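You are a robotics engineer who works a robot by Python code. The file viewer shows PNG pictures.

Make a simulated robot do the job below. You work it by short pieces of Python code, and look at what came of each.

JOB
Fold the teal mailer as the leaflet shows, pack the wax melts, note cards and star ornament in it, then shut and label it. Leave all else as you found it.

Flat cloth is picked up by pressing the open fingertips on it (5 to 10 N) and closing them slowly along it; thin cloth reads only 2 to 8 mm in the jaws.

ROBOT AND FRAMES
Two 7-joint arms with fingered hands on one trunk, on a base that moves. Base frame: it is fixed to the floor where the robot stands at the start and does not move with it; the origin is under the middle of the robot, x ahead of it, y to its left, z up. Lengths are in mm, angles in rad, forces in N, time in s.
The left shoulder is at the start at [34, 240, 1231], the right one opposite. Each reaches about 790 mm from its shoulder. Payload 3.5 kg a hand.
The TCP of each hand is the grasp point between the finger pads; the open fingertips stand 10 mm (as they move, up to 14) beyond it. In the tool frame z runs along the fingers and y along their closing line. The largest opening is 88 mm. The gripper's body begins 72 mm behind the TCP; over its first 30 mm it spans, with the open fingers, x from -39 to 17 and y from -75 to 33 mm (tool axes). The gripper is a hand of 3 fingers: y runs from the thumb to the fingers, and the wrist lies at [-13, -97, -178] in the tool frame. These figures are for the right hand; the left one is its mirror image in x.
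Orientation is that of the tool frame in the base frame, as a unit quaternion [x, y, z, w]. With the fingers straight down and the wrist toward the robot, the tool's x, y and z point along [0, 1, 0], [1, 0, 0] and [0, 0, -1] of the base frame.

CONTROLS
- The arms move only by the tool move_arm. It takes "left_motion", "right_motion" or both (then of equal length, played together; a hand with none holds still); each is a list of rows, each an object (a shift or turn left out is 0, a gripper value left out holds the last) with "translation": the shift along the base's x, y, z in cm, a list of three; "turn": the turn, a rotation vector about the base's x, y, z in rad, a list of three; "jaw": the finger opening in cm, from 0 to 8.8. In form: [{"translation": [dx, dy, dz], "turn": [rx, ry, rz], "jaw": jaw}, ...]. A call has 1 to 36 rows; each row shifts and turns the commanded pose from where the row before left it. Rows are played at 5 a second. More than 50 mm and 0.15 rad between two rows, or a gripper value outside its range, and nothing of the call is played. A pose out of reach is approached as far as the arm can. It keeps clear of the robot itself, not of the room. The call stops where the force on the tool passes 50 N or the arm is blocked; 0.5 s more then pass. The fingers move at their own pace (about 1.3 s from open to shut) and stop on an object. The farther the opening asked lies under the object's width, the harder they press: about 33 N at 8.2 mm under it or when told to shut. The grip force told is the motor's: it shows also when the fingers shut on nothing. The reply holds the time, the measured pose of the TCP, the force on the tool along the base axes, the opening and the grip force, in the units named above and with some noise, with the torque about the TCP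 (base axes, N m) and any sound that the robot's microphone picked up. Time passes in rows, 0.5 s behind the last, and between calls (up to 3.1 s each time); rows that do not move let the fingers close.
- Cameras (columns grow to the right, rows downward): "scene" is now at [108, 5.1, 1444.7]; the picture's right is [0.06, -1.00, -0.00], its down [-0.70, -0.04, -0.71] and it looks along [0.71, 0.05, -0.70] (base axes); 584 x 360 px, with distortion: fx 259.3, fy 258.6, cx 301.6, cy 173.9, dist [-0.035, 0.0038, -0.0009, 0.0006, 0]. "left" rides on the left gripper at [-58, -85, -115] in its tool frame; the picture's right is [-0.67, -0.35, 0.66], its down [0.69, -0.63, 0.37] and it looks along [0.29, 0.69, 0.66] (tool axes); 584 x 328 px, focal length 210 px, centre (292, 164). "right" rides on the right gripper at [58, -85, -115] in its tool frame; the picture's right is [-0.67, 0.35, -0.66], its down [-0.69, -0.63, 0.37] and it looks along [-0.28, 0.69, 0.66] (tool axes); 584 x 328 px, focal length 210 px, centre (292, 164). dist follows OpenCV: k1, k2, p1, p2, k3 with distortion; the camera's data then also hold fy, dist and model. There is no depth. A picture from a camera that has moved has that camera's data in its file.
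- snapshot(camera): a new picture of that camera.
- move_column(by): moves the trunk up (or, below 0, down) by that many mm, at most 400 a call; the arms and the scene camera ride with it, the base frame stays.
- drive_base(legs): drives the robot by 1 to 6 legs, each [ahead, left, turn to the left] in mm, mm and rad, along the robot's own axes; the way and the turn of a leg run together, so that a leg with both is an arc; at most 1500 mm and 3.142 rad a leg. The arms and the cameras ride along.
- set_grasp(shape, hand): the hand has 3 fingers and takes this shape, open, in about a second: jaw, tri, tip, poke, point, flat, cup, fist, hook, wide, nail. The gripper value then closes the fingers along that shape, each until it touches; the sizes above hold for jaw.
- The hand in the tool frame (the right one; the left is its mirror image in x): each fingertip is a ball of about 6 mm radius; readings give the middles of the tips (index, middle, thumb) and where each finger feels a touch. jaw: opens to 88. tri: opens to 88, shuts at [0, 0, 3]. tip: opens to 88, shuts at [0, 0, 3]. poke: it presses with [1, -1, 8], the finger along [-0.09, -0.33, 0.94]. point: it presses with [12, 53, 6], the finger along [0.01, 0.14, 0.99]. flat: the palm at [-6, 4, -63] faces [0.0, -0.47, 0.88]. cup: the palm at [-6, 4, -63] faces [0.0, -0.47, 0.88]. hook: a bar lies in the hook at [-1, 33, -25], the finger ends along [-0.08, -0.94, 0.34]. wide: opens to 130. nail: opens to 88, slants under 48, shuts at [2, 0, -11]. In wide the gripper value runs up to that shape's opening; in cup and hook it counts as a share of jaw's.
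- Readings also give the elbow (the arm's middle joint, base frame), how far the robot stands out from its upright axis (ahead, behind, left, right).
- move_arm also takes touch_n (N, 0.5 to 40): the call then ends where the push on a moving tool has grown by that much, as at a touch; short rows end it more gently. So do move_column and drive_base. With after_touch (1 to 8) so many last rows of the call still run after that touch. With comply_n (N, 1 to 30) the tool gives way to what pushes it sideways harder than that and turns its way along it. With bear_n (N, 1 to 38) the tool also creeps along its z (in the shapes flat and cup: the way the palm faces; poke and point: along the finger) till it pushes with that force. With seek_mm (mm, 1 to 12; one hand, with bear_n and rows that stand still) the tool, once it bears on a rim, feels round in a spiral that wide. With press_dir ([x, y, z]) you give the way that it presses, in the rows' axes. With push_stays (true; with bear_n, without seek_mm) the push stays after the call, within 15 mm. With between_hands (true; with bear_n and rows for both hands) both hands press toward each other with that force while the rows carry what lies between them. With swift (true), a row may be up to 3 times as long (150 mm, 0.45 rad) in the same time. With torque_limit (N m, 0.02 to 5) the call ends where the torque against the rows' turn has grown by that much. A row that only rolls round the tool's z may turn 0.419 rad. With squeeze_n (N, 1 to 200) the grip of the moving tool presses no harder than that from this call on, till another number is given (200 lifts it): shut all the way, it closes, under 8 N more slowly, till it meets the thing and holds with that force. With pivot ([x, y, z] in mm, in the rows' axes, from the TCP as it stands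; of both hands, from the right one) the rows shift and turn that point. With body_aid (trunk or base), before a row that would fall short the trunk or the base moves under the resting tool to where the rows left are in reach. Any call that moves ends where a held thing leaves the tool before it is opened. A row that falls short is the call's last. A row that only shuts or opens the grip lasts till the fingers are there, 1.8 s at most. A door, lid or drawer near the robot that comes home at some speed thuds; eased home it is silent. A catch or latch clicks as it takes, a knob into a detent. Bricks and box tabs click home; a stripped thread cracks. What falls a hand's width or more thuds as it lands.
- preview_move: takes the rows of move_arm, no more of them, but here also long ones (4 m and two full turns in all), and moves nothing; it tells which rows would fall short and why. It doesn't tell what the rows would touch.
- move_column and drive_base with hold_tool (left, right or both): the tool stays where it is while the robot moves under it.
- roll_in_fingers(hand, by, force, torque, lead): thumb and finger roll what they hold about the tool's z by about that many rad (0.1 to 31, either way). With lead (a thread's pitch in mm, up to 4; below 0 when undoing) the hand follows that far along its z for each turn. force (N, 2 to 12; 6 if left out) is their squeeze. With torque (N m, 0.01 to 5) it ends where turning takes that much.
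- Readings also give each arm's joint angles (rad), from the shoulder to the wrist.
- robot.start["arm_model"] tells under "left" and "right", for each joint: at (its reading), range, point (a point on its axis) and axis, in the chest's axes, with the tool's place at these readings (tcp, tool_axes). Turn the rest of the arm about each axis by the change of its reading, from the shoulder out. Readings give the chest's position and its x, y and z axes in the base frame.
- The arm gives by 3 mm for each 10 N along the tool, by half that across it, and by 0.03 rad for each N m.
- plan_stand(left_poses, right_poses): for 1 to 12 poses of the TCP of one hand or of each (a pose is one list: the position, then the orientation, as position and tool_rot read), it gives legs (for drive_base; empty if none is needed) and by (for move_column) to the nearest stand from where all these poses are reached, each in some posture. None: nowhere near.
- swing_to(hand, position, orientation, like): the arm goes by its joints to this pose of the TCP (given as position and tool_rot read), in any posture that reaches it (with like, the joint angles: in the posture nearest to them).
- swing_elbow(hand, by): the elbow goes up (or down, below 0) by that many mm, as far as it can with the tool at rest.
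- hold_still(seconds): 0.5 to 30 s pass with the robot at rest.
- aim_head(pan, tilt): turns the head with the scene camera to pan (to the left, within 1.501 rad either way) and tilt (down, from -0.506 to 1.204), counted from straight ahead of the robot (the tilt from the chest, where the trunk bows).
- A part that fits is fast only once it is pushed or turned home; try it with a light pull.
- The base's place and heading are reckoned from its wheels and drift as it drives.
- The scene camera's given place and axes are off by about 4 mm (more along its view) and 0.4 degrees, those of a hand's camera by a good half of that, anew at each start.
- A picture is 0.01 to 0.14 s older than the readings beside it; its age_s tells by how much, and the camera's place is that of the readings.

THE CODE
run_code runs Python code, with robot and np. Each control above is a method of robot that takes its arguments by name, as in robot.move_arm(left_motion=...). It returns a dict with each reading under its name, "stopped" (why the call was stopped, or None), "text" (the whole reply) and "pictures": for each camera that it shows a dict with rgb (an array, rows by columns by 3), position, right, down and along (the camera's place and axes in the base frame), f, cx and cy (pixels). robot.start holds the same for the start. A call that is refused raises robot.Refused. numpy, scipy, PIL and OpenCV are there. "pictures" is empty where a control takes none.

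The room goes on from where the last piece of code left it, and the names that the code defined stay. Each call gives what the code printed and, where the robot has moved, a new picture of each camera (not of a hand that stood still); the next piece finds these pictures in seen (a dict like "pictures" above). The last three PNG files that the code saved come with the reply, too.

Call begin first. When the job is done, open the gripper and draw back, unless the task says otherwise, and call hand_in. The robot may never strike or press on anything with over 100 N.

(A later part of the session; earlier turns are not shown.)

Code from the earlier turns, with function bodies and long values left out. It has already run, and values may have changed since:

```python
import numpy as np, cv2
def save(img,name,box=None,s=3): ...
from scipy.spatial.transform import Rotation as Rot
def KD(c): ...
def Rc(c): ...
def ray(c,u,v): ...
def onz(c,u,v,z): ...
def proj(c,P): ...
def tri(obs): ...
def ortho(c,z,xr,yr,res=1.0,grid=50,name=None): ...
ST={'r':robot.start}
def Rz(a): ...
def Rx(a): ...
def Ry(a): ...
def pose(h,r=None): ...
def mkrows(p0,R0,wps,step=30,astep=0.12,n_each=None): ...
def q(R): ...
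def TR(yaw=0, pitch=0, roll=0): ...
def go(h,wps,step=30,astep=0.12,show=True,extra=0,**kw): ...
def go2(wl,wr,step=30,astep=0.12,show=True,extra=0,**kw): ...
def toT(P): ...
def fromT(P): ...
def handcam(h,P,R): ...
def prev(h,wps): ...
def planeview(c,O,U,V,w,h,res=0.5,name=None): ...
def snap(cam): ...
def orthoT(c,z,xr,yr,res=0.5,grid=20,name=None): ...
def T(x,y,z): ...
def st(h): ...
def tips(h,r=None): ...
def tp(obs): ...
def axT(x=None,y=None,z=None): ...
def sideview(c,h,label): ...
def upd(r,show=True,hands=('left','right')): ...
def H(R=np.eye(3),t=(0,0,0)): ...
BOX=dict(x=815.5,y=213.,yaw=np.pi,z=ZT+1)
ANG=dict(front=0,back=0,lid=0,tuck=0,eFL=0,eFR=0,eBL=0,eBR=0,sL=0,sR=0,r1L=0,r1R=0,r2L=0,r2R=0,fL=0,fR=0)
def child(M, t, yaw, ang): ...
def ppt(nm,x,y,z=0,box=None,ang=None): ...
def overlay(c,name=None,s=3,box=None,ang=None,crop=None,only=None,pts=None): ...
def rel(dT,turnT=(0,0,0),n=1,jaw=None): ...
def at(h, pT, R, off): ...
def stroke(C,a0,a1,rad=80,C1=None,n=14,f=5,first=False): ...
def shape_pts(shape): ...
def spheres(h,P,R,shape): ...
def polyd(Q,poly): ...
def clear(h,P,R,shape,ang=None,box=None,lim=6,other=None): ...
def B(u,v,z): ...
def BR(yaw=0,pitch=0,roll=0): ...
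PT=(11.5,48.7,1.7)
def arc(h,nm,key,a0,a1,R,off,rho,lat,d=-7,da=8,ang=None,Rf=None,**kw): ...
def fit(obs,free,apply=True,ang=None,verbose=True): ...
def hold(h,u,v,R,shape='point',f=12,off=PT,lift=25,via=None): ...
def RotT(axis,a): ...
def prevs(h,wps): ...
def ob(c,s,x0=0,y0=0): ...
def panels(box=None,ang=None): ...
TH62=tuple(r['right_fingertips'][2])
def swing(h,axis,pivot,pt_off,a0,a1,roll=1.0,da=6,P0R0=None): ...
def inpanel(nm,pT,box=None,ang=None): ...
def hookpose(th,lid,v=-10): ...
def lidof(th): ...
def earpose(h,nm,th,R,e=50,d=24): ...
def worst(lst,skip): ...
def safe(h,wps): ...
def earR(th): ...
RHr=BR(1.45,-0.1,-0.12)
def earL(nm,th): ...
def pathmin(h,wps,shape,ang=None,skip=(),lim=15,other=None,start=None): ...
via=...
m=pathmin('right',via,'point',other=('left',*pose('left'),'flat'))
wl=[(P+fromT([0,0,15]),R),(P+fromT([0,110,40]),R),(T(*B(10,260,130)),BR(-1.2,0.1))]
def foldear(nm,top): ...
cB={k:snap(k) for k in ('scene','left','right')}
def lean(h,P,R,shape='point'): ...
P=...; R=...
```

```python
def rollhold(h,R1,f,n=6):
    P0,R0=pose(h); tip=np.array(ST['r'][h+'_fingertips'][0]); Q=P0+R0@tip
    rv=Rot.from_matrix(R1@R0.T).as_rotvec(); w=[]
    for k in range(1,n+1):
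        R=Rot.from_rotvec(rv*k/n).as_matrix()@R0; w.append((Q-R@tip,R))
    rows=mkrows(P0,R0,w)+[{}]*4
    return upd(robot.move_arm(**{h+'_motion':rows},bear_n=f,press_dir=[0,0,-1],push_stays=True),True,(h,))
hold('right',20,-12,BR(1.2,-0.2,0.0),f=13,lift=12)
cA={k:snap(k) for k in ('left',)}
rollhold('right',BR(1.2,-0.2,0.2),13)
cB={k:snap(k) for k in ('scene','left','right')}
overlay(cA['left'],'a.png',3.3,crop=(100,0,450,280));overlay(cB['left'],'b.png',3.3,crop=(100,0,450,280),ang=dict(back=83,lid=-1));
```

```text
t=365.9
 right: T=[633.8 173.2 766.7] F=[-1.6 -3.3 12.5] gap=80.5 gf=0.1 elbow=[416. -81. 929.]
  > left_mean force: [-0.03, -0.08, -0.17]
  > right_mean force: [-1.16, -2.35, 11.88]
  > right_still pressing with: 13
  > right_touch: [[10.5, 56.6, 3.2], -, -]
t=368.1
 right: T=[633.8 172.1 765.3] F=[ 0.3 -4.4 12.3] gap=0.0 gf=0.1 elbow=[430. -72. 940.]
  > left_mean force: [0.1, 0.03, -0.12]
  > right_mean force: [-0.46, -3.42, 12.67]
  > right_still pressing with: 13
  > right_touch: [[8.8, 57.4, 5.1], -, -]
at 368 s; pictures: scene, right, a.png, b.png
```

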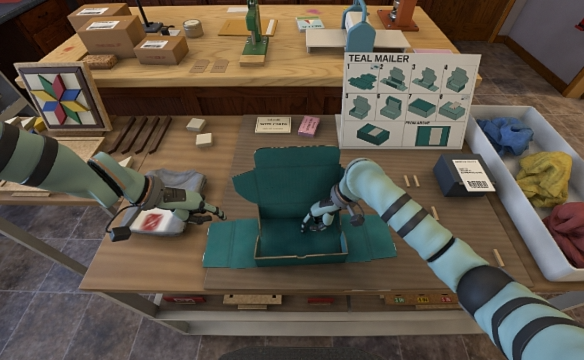

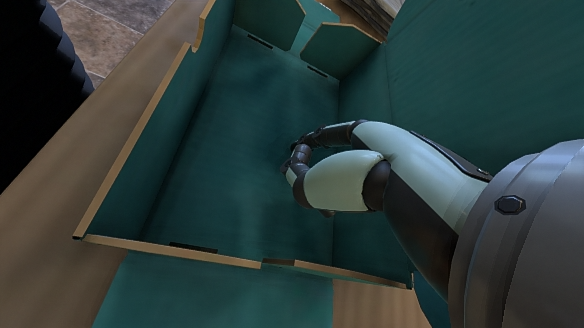

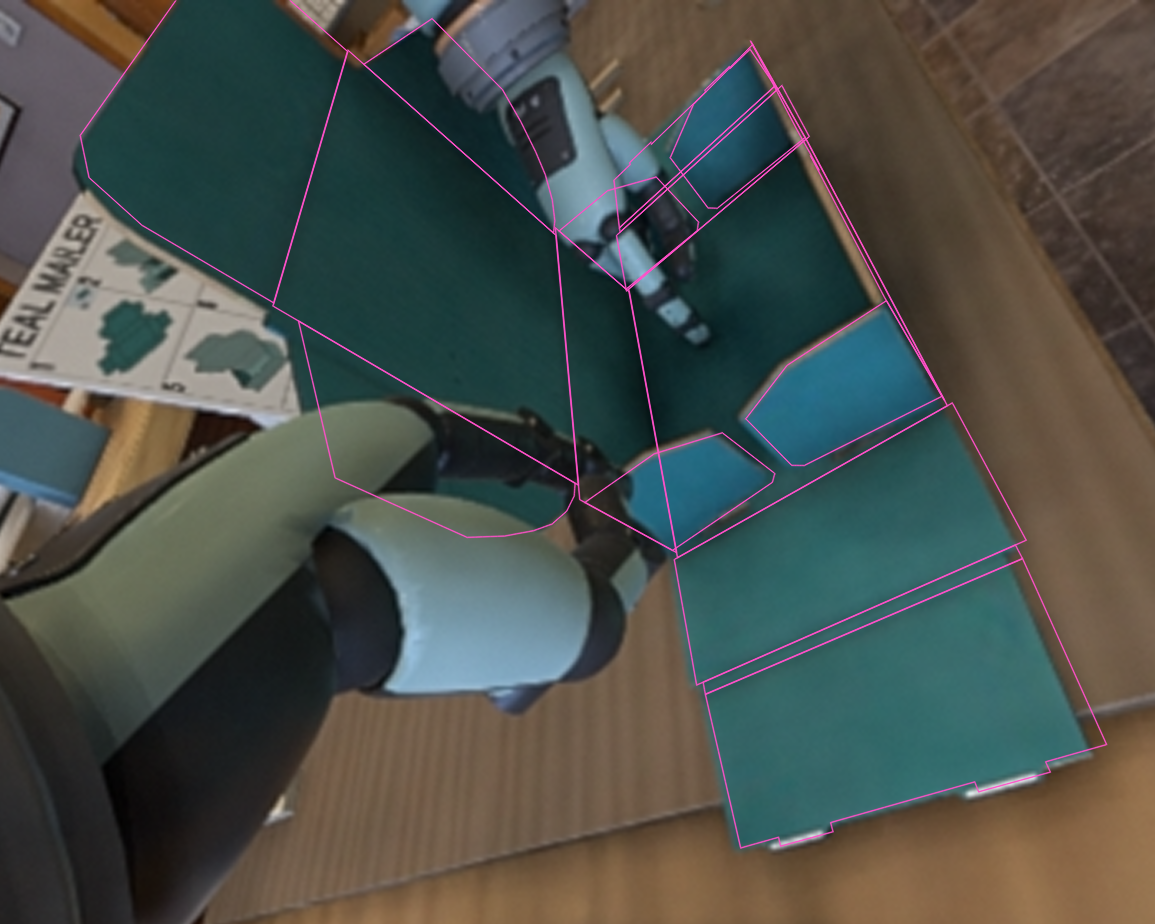

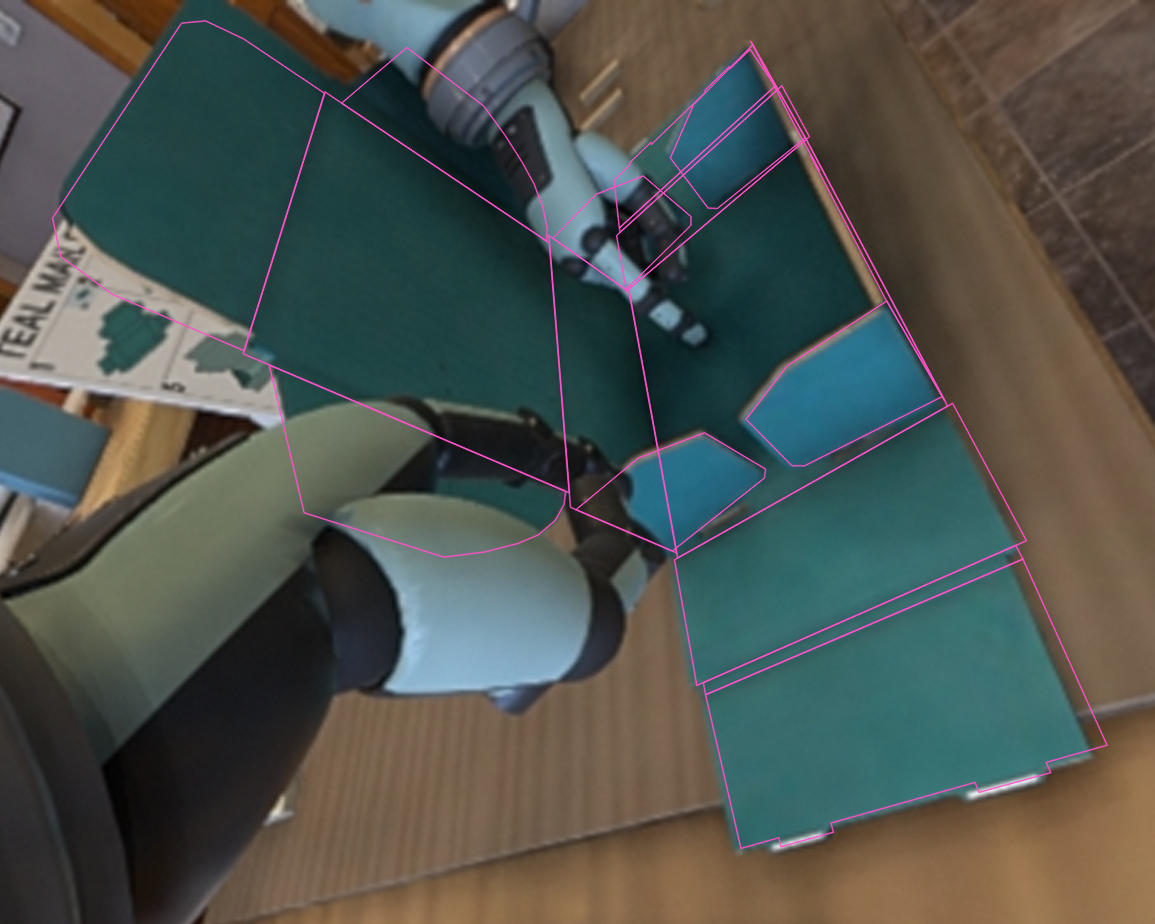

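```python
BOX['x']+=1.2;BOX['y']+=1.0;ANG.update(back=84.5,lid=0)
r=upd(robot.set_grasp(shape='nail',hand='left'),False)
R1=BR(-1.5,0.62)
w=[(at('left',B(0,262,70),R1,TH62),R1,62),(at('left',B(0,258,12),R1,TH62),R1)]
safe('left',w)
r=go('left',w,step=20,extra=1)
print(r['left_fingertips'])
r=upd(robot.move_arm(left_motion=rel((0,0,-16),n=5),touch_n=2),True,('left',))
r=upd(robot.move_arm(left_motion=[{}]*4,bear_n=1.5,press_dir=[0,0,-1]),True,('left',))
print(tips('left'))
c1=snap('left'); overlay(c1,'a.png',3.5,crop=(184,60,500,328),only=['r2L','sL']);
```

```text
> right_still pressing with: 13
  > right_still pressing with: 13
t=372.1
 left: T=[604.2 457.4 782. ] F=[0.  0.  0.9] gap=62.5 gf=0.1 elbow=[ 447.  686. 1118.]
  > right_still pressing with: 13
  > right_touch: [[8.7, 58.3, 4.5], -, -]
[[-0.1, 36.3, -2.6], [7.5, -2.2, -38.7], [0.6, -37.3, -2.7]]
t=373.5
 left: T=[604.8 458.8 766.9] F=[-0.   0.5 -0.1] gap=62.5 gf=0.0 elbow=[ 448.  682. 1103.]
  > left_touch: [-, -, [-1.1, -38.7, 5.3]]
  > right_still pressing with: 13
  > right_touch: [[9.4, 57.8, 3.9], -, -]
t=374.8
 left: T=[605.3 459.1 765.5] F=[-0.3  0.9  2.3] gap=62.0 gf=0.1 elbow=[ 450.  679. 1106.]
  > left_mean force: [0.1, 0.21, 0.7]
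  > left_touch: [-, -, [0.1, -38.4, 4.8]]
  > right_mean force: [-0.4, -2.49, 13.45]
  > right_still pressing with: 13
  > right_touch: [[8.5, 57.4, 4.1], -, -]
[[609.175 431.309 788.711]
 [609.339 484.168 795.714]
 [601.418 490.764 746.021]]
at 375 s; pictures: scene, left, a.png
```

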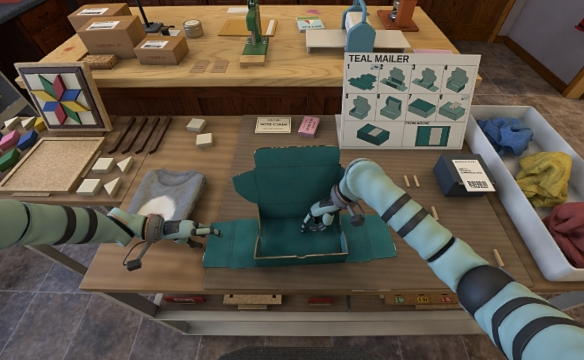

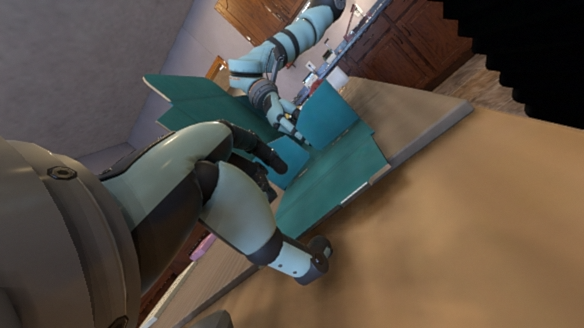

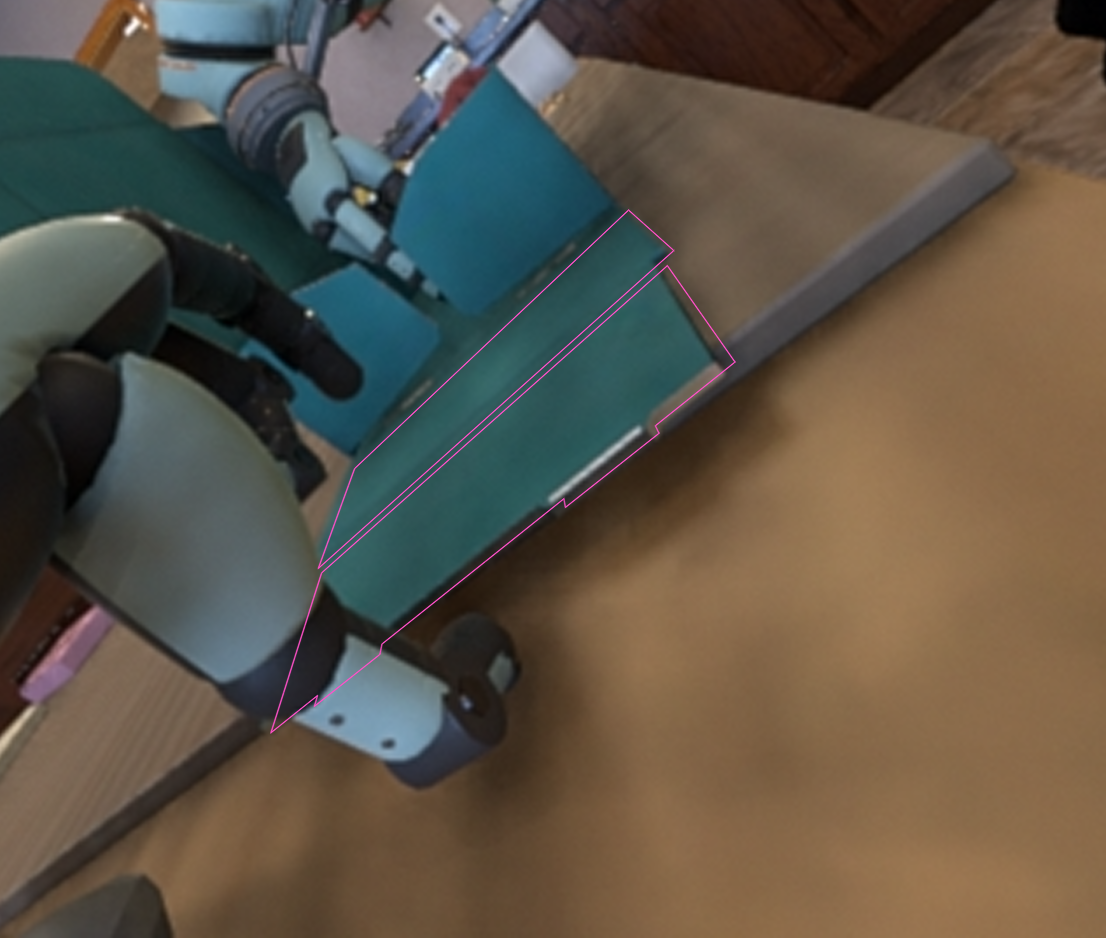

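```python
r=upd(robot.move_arm(left_motion=rel((1.5,-25,0.5),n=8)+[{}]*2),True,('left',))
print(tips('left')[2])
r=upd(robot.move_arm(left_motion=rel((0,-1,11),n=3)+rel((0.5,-8,6),n=3)+[{}]*2),True,('left',))
print(tips('left')[2])
c1=snap('left'); overlay(c1,'a.png',3.5,crop=(184,60,500,328),only=['r2L','sL'],ang=dict(sL=8,r1L=3,r2L=3));
```

```text
t=377.3
 left: T=[607.  435.  766.2] F=[1.  1.2 0.3] gap=62.0 gf=0.0 elbow=[ 453.  675. 1102.]
  > left_mean force: [-0.08, 1.8, 3.58]
  > left_touch: [-, -, [2.8, -37.4, 3.2]]
  > right_mean force: [-0.02, -1.9, 13.29]
  > right_still pressing with: 13
  > right_touch: [[9.6, 58.5, 4.0], -, -]
[601.968 467.481 746.726]
t=378.9
 left: T=[606.8 426.2 782.8] F=[-1.7  1.6 -0.5] gap=61.8 gf=0.0 elbow=[ 451.  679. 1114.]
  > left_mean force: [-0.26, 2.27, -0.25]
  > left_touch: [-, -, [2.0, -41.3, -19.9]]
  > right_mean force: [-0.64, -2.22, 13.02]
  > right_still pressing with: 13
  > right_touch: [[8.3, 58.3, 3.9], -, -]
[602.727 458.978 763.984]
at 379 s; pictures: scene, right, left, a.png
```

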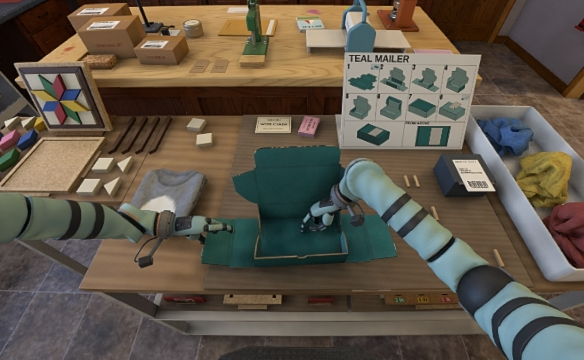

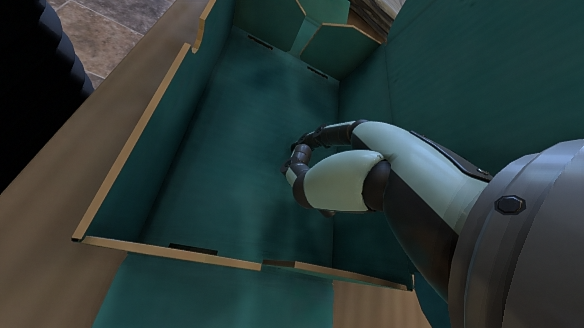

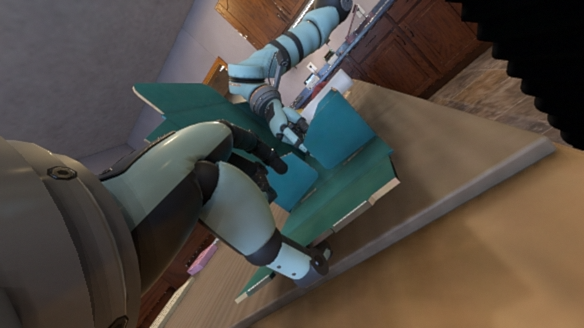

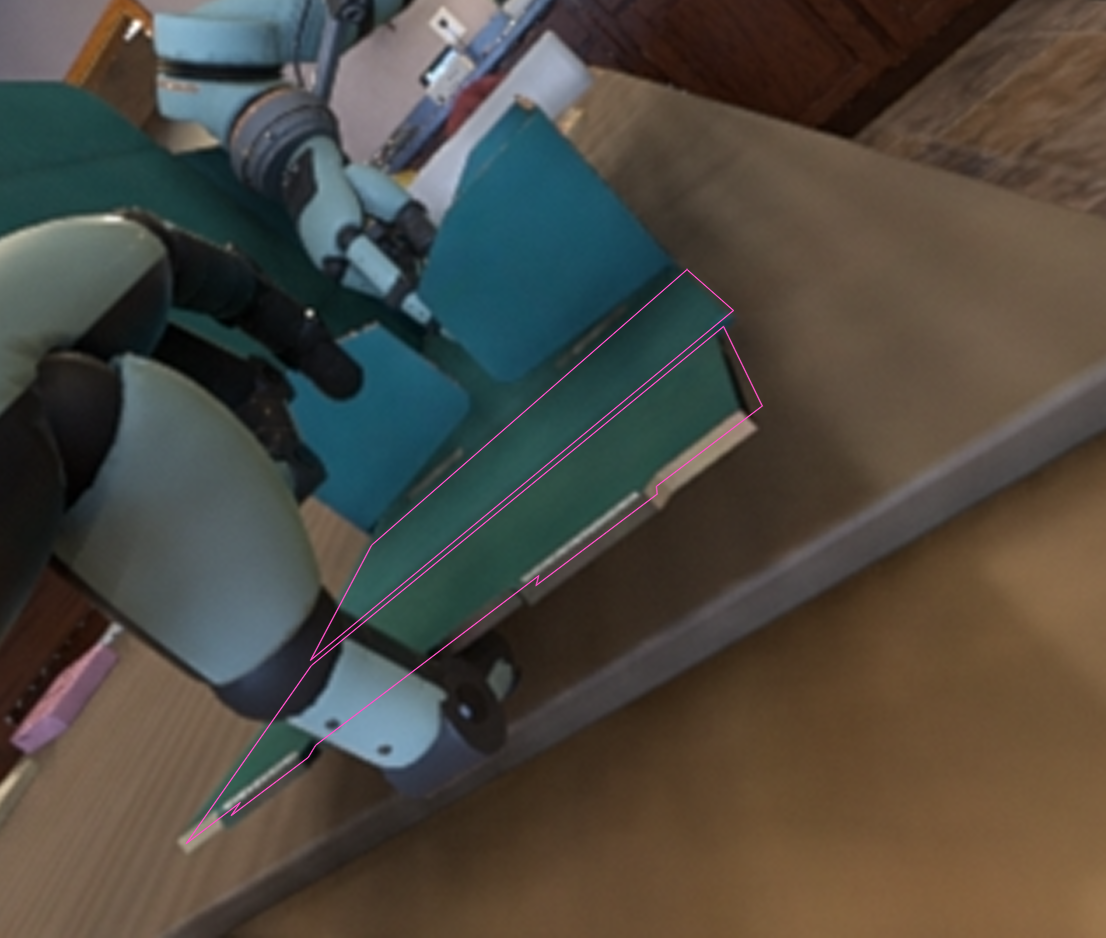

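```python
def sidepose(h,S,s,r,pit,rho=49,off=None,d=-7.3,u=0,yaw=1.5):
    A={'s'+S:s,'r1'+S:r/2,'r2'+S:r/2}; R=BR(-yaw if S=='L' else yaw,pit)
    p=ppt('r2'+S,rho,-u if S=='L' else u,d,ang=A)
    return (at(h,p,R,TH62 if off is None else off),R),A
seq=[(14,9),(20,13),(27,15),(34,16),(42,16),(50,16),(58,16),(66,16),(74,16),(82,17),(88,18)]
W=[]
for s_,r_ in seq:
    wp,A=sidepose('left','L',s_,r_,np.interp(s_,[8,90],[0.62,0.05])); W.append(wp)
    print(s_,toT(wp[0]).round(),clear('left',*wp,('nail',62),A,lim=8,other=('right',*pose('right'),'point')))
safe('left',W)
r=go('left',W[:6],extra=2)
cB={k:snap(k) for k in ('scene','left','right')}
A=dict(sL=50,r1L=8,r2L=8)
overlay(cB['left'],'a.png',3,crop=(184,0,584,328),ang=A);overlay(cB['right'],'b.png',5,crop=(200,0,440,160),ang=A);
```

```text
14 [606. 421. 798.] [('r2L', 'th2', 0.3), ('r2L', 'th3', -2.9)]
20 [607. 415. 812.] [('r2L', 'th2', 2.2), ('r2L', 'th3', -2.5)]
27 [608. 407. 826.] [('r2L', 'th2', 3.7), ('r2L', 'th3', -2.1)]
34 [608. 398. 837.] [('r2L', 'th2', 5.1), ('r2L', 'th3', -1.8)]
42 [609. 386. 847.] [('r2L', 'th2', 6.3), ('r2L', 'th3', -1.4)]
50 [610. 373. 856.] [('r2L', 'th2', 7.5), ('r2L', 'th3', -1.1)]
58 [611. 358. 863.] [('r2L', 'th3', -0.8)]
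66 [612. 343. 868.] [('r2L', 'th3', -0.4)]
74 [613. 327. 870.] [('r2L', 'th3', -0.0)]
82 [615. 309. 871.] [('r2L', 'th3', 0.4)]
88 [616. 296. 869.] [('r2L', 'th3', 0.7)]
  > right_still pressing with: 13
t=381.0
 left: T=[609.7 372.2 855.7] F=[-0.6  0.9 -0.4] gap=62.0 gf=0.1 elbow=[ 475.  664. 1212.]
  > left_mean force: [0.01, 0.49, -0.55]
  > left_touch: [-, -, [0.2, -32.8, -3.6]]
  > right_mean force: [-0.36, -2.15, 13.28]
  > right_still pressing with: 13
  > right_touch: [[8.9, 58.0, 3.9], -, -]
at 381 s; pictures: scene, right, left, a.png, b.png
```

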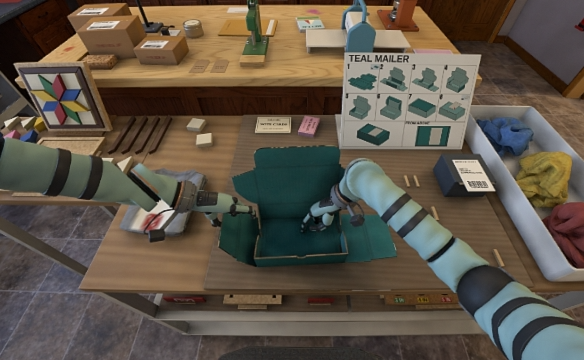

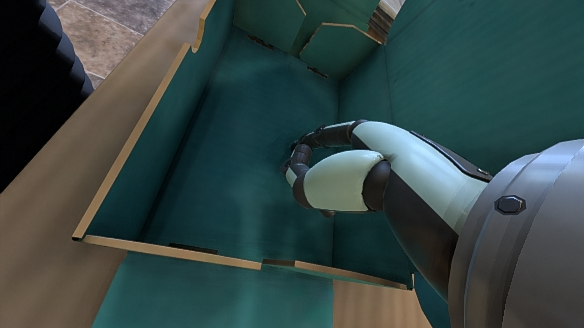

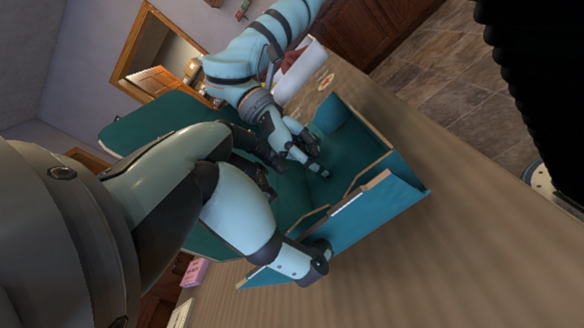

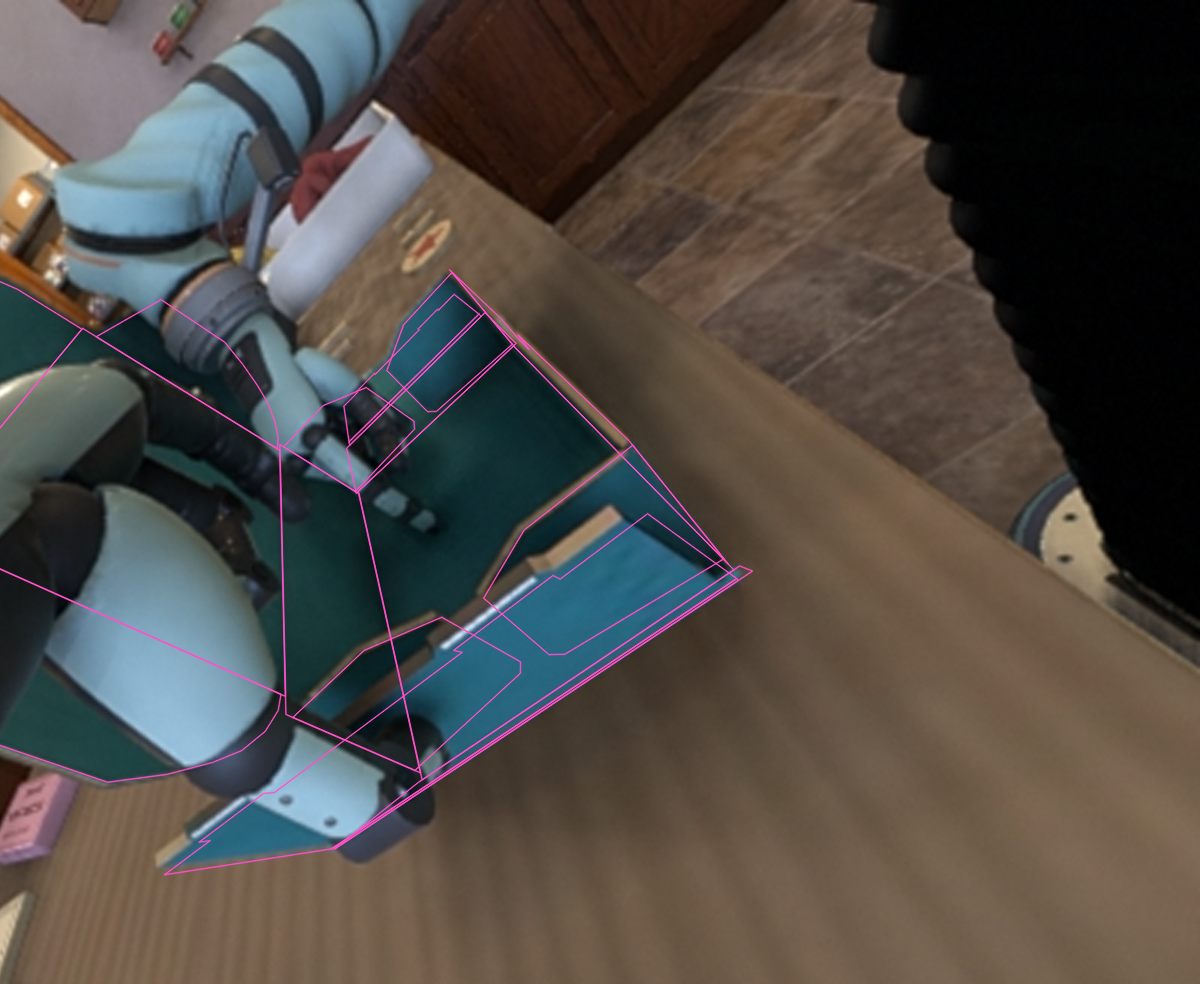

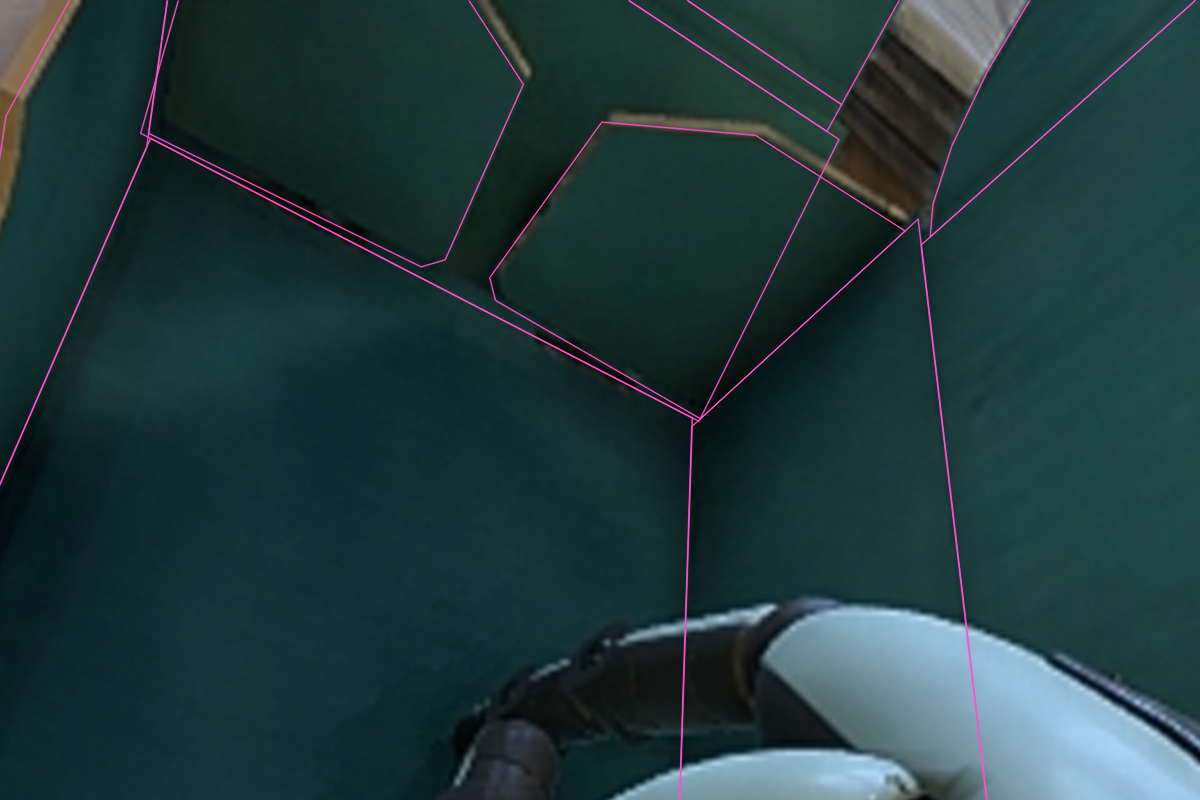

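```python
W2=W[6:]+[sidepose('left','L',90,r_,0.05)[0] for r_ in (24,32)]
print(clear('left',*W2[-1],('nail',62),dict(sL=90,r1L=16,r2L=16),lim=8,other=('right',*pose('right'),'point')))
safe('left',W2)
r=go('left',W2,extra=2)
cB={k:snap(k) for k in ('scene','left','right')}
A=dict(sL=90,r1L=16,r2L=16)
overlay(cB['left'],'a.png',3,crop=(184,0,584,328),ang=A);overlay(cB['right'],'b.png',5,crop=(200,0,440,160),ang=A);
```

```text
[('r2L', 'th3', 1.9)]
  > right_still pressing with: 13
t=383.2
 left: T=[615.9 279.1 865.6] F=[-0.5  1.8 -0.9] gap=61.9 gf=0.1 elbow=[ 532.  545. 1264.]
  > left_mean force: [-0.2, 2.07, 0.28]
  > left_touch: [-, -, [-0.4, -33.7, 0.6]]
  > right_mean force: [-0.29, -1.34, 13.19]
  > right_still pressing with: 13
  > right_touch: [[8.5, 57.8, 4.2], -, -]
at 383 s; pictures: scene, right, left, a.png, b.png
```

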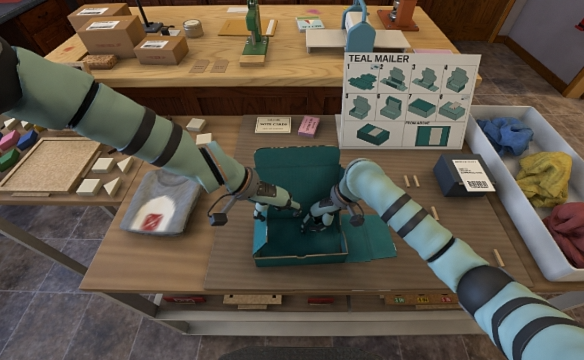

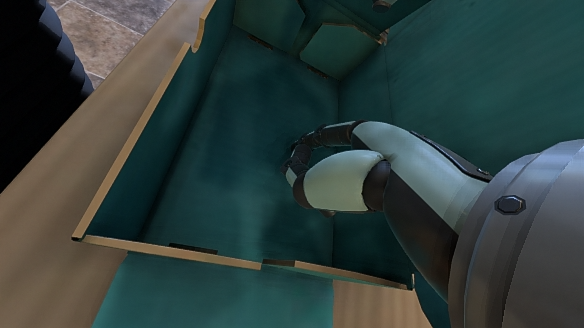

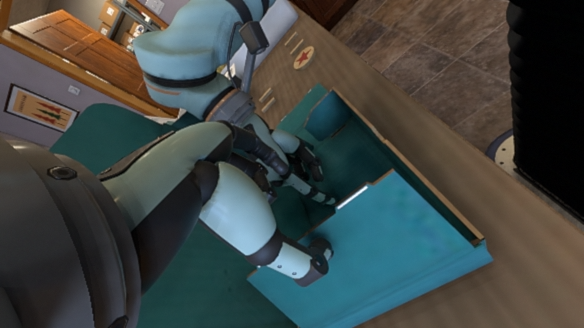

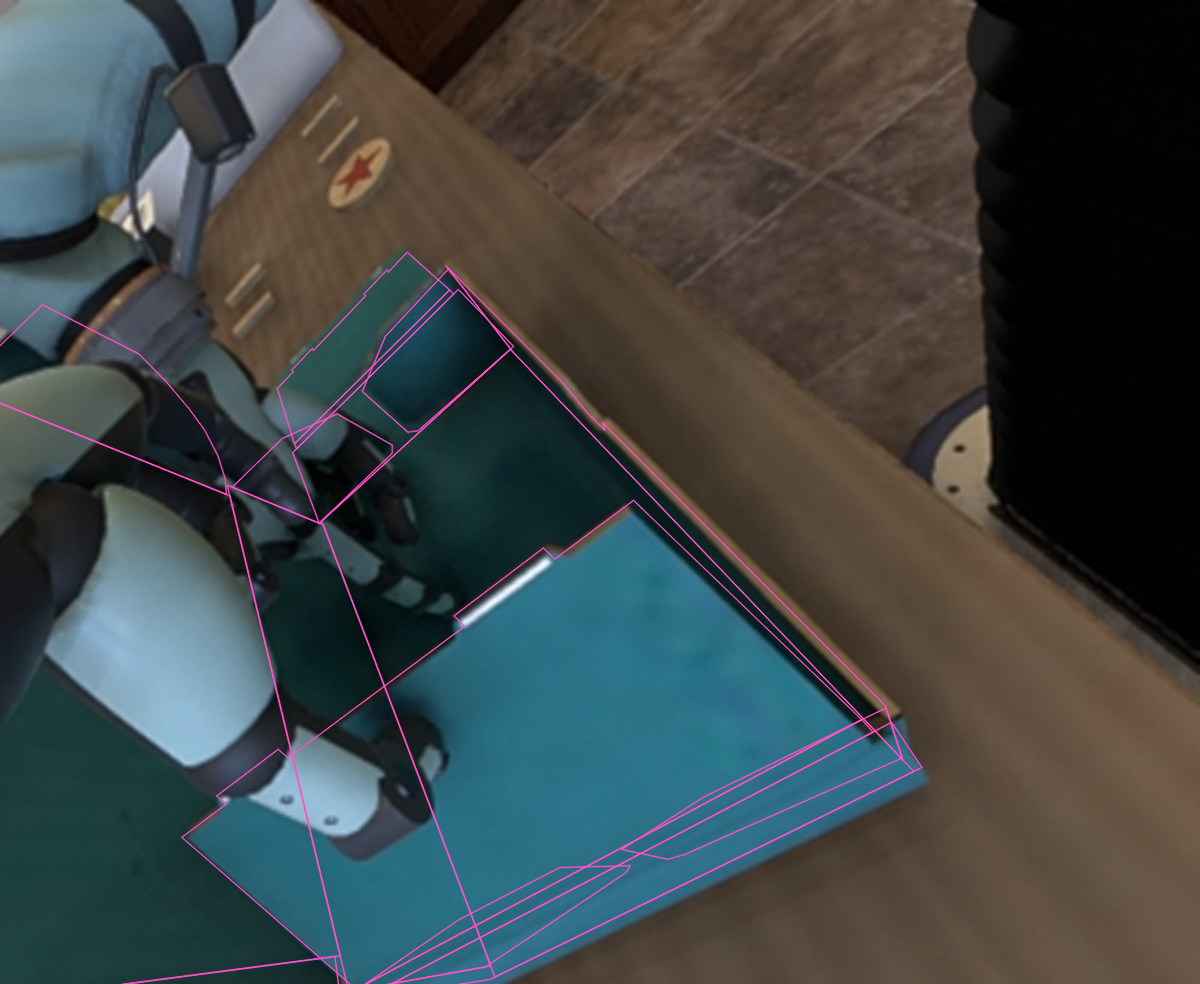

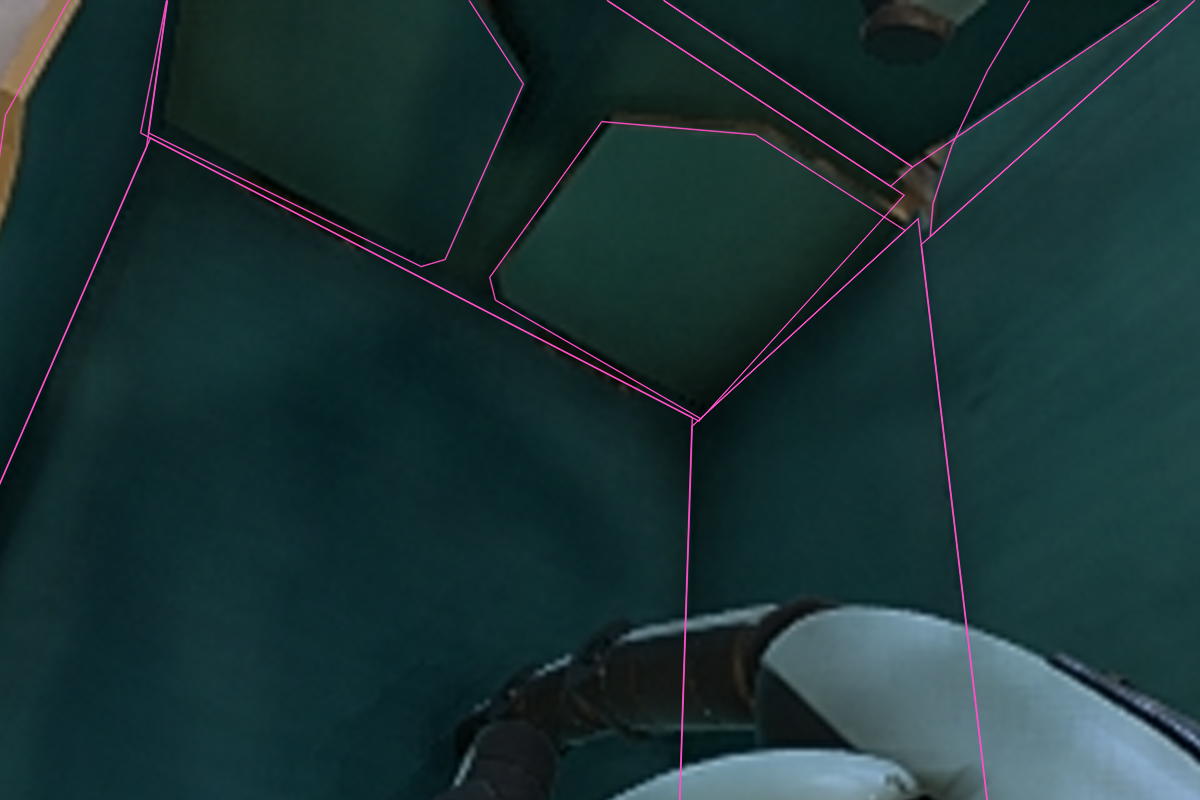

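```python
Wb=[sidepose('left','L',s_,r_,p_)[0] for s_,r_,p_ in ((88,18,0.05),(78,12,0.1),(68,8,0.15),(58,4,0.2),(48,0,0.25))]
P,R=Wb[-1]
r=go('left',Wb+[(P+fromT([0,25,45]),R),(P+fromT([0,70,70]),R)],show=False)
r=upd(robot.set_grasp(shape='jaw',hand='left'),False)
r=upd(robot.move_arm(left_motion=[{'jaw':5.0},{},{},{}]),True,('left',)); print(r['left_fingertips'])
cB={k:snap(k) for k in ('scene','left','right')}
A=dict(sL=56,r1L=3,r2L=3)
overlay(cB['left'],'a.png',3,crop=(184,0,584,328),ang=A);
```

```text
> right_still pressing with: 13
  > right_still pressing with: 13
  > right_still pressing with: 13
t=388.4
 left: T=[610.8 455.5 909.6] F=[0.4 0.5 0.6] gap=50.8 gf=0.1 elbow=[ 428.  694. 1263.]
  > left_mean force: [-0.04, -0.21, 0.21]
  > right_mean force: [1.21, -4.59, 12.82]
  > right_still pressing with: 13
  > right_touch: [[8.8, 57.9, 3.4], -, -]
[[-5.1, 30.3, 3.0], [8.4, 31.0, 3.3], [0.2, -31.9, 3.1]]
at 388 s; pictures: scene, right, left, a.png
```

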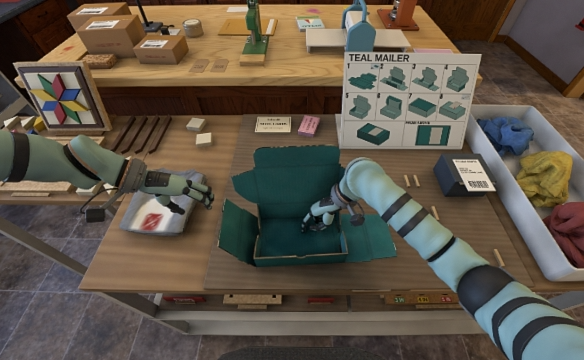

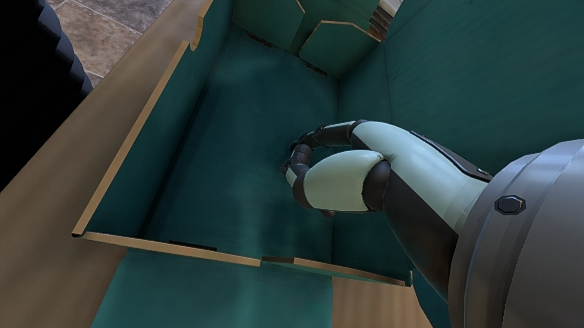

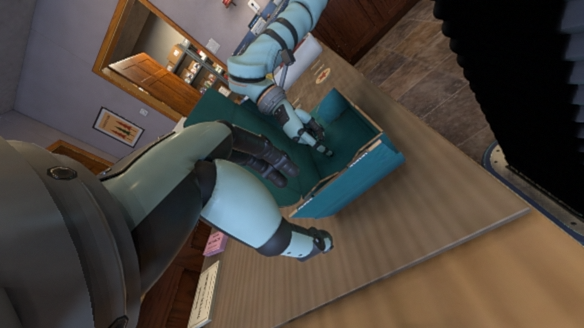

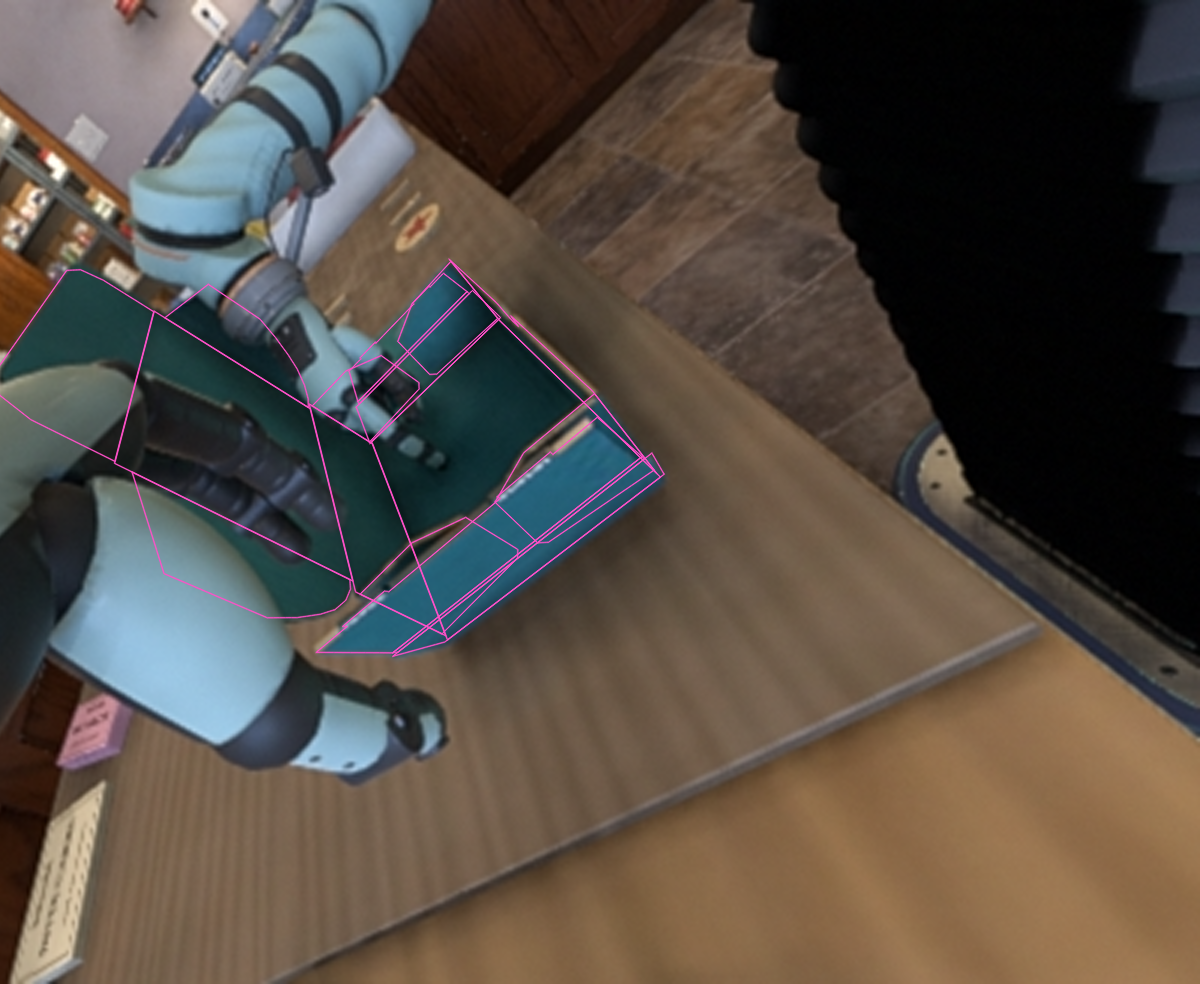

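```python
ANG.update(sL=56,r1L=3,r2L=3)
def FJ(o): return (-2,o/2+5.5,3)
def rollpose(h,S,s,r,pit,o,rho=47,d=-7.5,u=-2):
    return sidepose(h,S,s,r,pit,rho=rho,off=FJ(o),d=d,u=u,yaw=1.55)
seq=[(46,4,0.5),(56,6,0.5),(66,12,0.45),(76,16,0.4),(86,18,0.38),(90,28,0.35),(90,40,0.35),(90,52,0.35),(90,65,0.35),(90,78,0.35),(90,90,0.35),(90,100,0.28),(90,110,0.22)]
W=[]
for s_,r_,p_ in seq:
    wp,A=rollpose('left','L',s_,r_,p_,50); W.append(wp)
    if s_<56: A={}
    print(s_,r_,toT(wp[0]).round(),clear('left',*wp,('jaw',50),A,lim=6,other=('right',*pose('right'),'point')))
app=[(W[0][0]+fromT([0,15,50]),W[0][1])]
print(pathmin('left',app+W[:1],('jaw',50)))
safe('left',app+W)
```

```text
46 4 [598. 451. 820.] []
56 6 [599. 434. 835.] [('r2L', 'idx2', 1.0), ('r2L', 'idx3', -0.1), ('r2L', 'mid2', -7.7), ('r2L', 'mid3', -7.7)]
66 12 [601. 412. 848.] [('r2L', 'idx2', 4.2), ('r2L', 'idx3', 0.0), ('r2L', 'mid2', -4.7), ('r2L', 'mid3', -4.7)]
76 16 [602. 389. 857.] [('r2L', 'idx3', 0.1), ('r2L', 'mid2', -1.6), ('r2L', 'mid3', -1.6)]
86 18 [604. 367. 859.] [('r2L', 'idx3', 0.3), ('r2L', 'mid2', 1.4), ('r2L', 'mid3', 0.2)]
90 28 [605. 351. 858.] [('r2L', 'idx3', 0.5), ('r2L', 'mid2', 4.6), ('r2L', 'mid3', 0.3)]
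90 40 [605. 341. 853.] [('r2L', 'idx3', 0.6), ('r2L', 'mid3', 0.4)]
90 52 [606. 333. 847.] [('r2L', 'idx3', 0.8), ('r2L', 'mid3', 0.4)]
90 65 [607. 325. 839.] [('r2L', 'idx3', 1.0), ('r2L', 'mid3', 0.5)]
90 78 [607. 320. 829.] [('sL', 'th3', 3.7), ('r1L', 'th3', 3.7), ('r2L', 'idx3', 1.1), ('r2L', 'mid3', 0.6)]
90 90 [607. 317. 819.] [('sL', 'th3', 0.6), ('r1L', 'th3', 3.6), ('r2L', 'idx3', 1.2), ('r2L', 'mid3', 0.7)]
90 100 [607. 316. 812.] [('sL', 'th3', 1.0), ('r1L', 'th3', 4.1), ('r2L', 'idx3', 1.3), ('r2L', 'mid3', 0.7)]
90 110 [607. 317. 805.] [('sL', 'th2', 6.0), ('sL', 'th3', 2.4), ('r1L', 'th2', 6.0), ('r1L', 'th3', 6.0), ('r2L', 'idx3', 1.3), ('r2L', 'mid3', 0.7)]
{'r2L': ('mid2', 12.0, 1)}
at 388 s; pictures: scene
```

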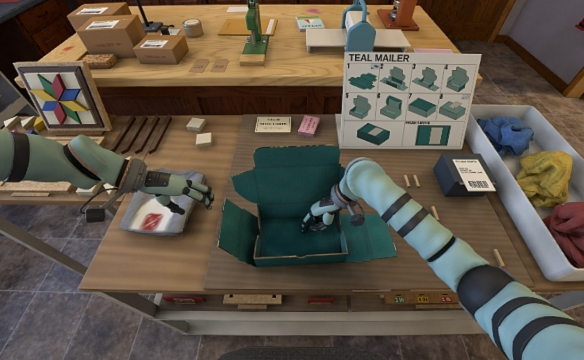

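```python
seq=[(46,4,0.55),(56,6,0.55),(66,12,0.5),(76,16,0.5),(86,18,0.5),(90,28,0.5),(90,40,0.5),(90,52,0.5),(90,65,0.5),(90,78,0.5),(90,90,0.5),(90,100,0.48),(90,110,0.48)]
W=[rollpose('left','L',s_,r_,p_,56)[0] for s_,r_,p_ in seq]
for wp,(s_,r_,p_) in list(zip(W,seq))[-4:]: print(r_,clear('left',*wp,('jaw',56),dict(sL=90,r1L=r_/2,r2L=r_/2),lim=6,other=('right',*pose('right'),'point')))
app=[(W[0][0]+fromT([0,15,50]),W[0][1],56)]
safe('left',app+W)
r=go('left',app+W[:1],step=20,show=False)
r=go('left',W[1:],step=12,extra=2)
cB={k:snap(k) for k in ('scene','left','right')}
A=dict(sL=90,r1L=55,r2L=55)
overlay(cB['left'],'a.png',3,crop=(184,0,584,328),ang=A);overlay(cB['right'],'b.png',5,crop=(200,0,440,160),ang=A);
```

```text
78 [('sL', 'th3', 5.2), ('r2L', 'idx3', 1.2), ('r2L', 'mid3', 0.7)]
90 [('sL', 'th3', 2.2), ('r2L', 'idx3', 1.3), ('r2L', 'mid3', 0.7)]
100 [('sL', 'th3', 1.9), ('r2L', 'idx3', 1.3), ('r2L', 'mid3', 0.8)]
110 [('sL', 'th3', 2.5), ('r2L', 'idx3', 1.3), ('r2L', 'mid3', 0.8)]
  > right_still pressing with: 13
  > right_still pressing with: 13
  > right_still pressing with: 13
t=394.8
 left: T=[609.4 320.1 797.8] F=[-0.1  3.8  5.1] gap=54.1 gf=1.9 elbow=[ 487.  642. 1123.]
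  > left_mean force: [0.67, 4.65, 5.44]
  > left_touch: [[-4.7, 31.0, 7.2], [9.9, 31.1, 9.5], [-0.3, -29.9, 4.0]]
  > right_mean force: [0.75, -3.68, 12.88]
  > right_still pressing with: 13
  > right_touch: [[8.8, 57.9, 3.7], -, -]
at 395 s; pictures: scene, right, left, a.png, b.png
```

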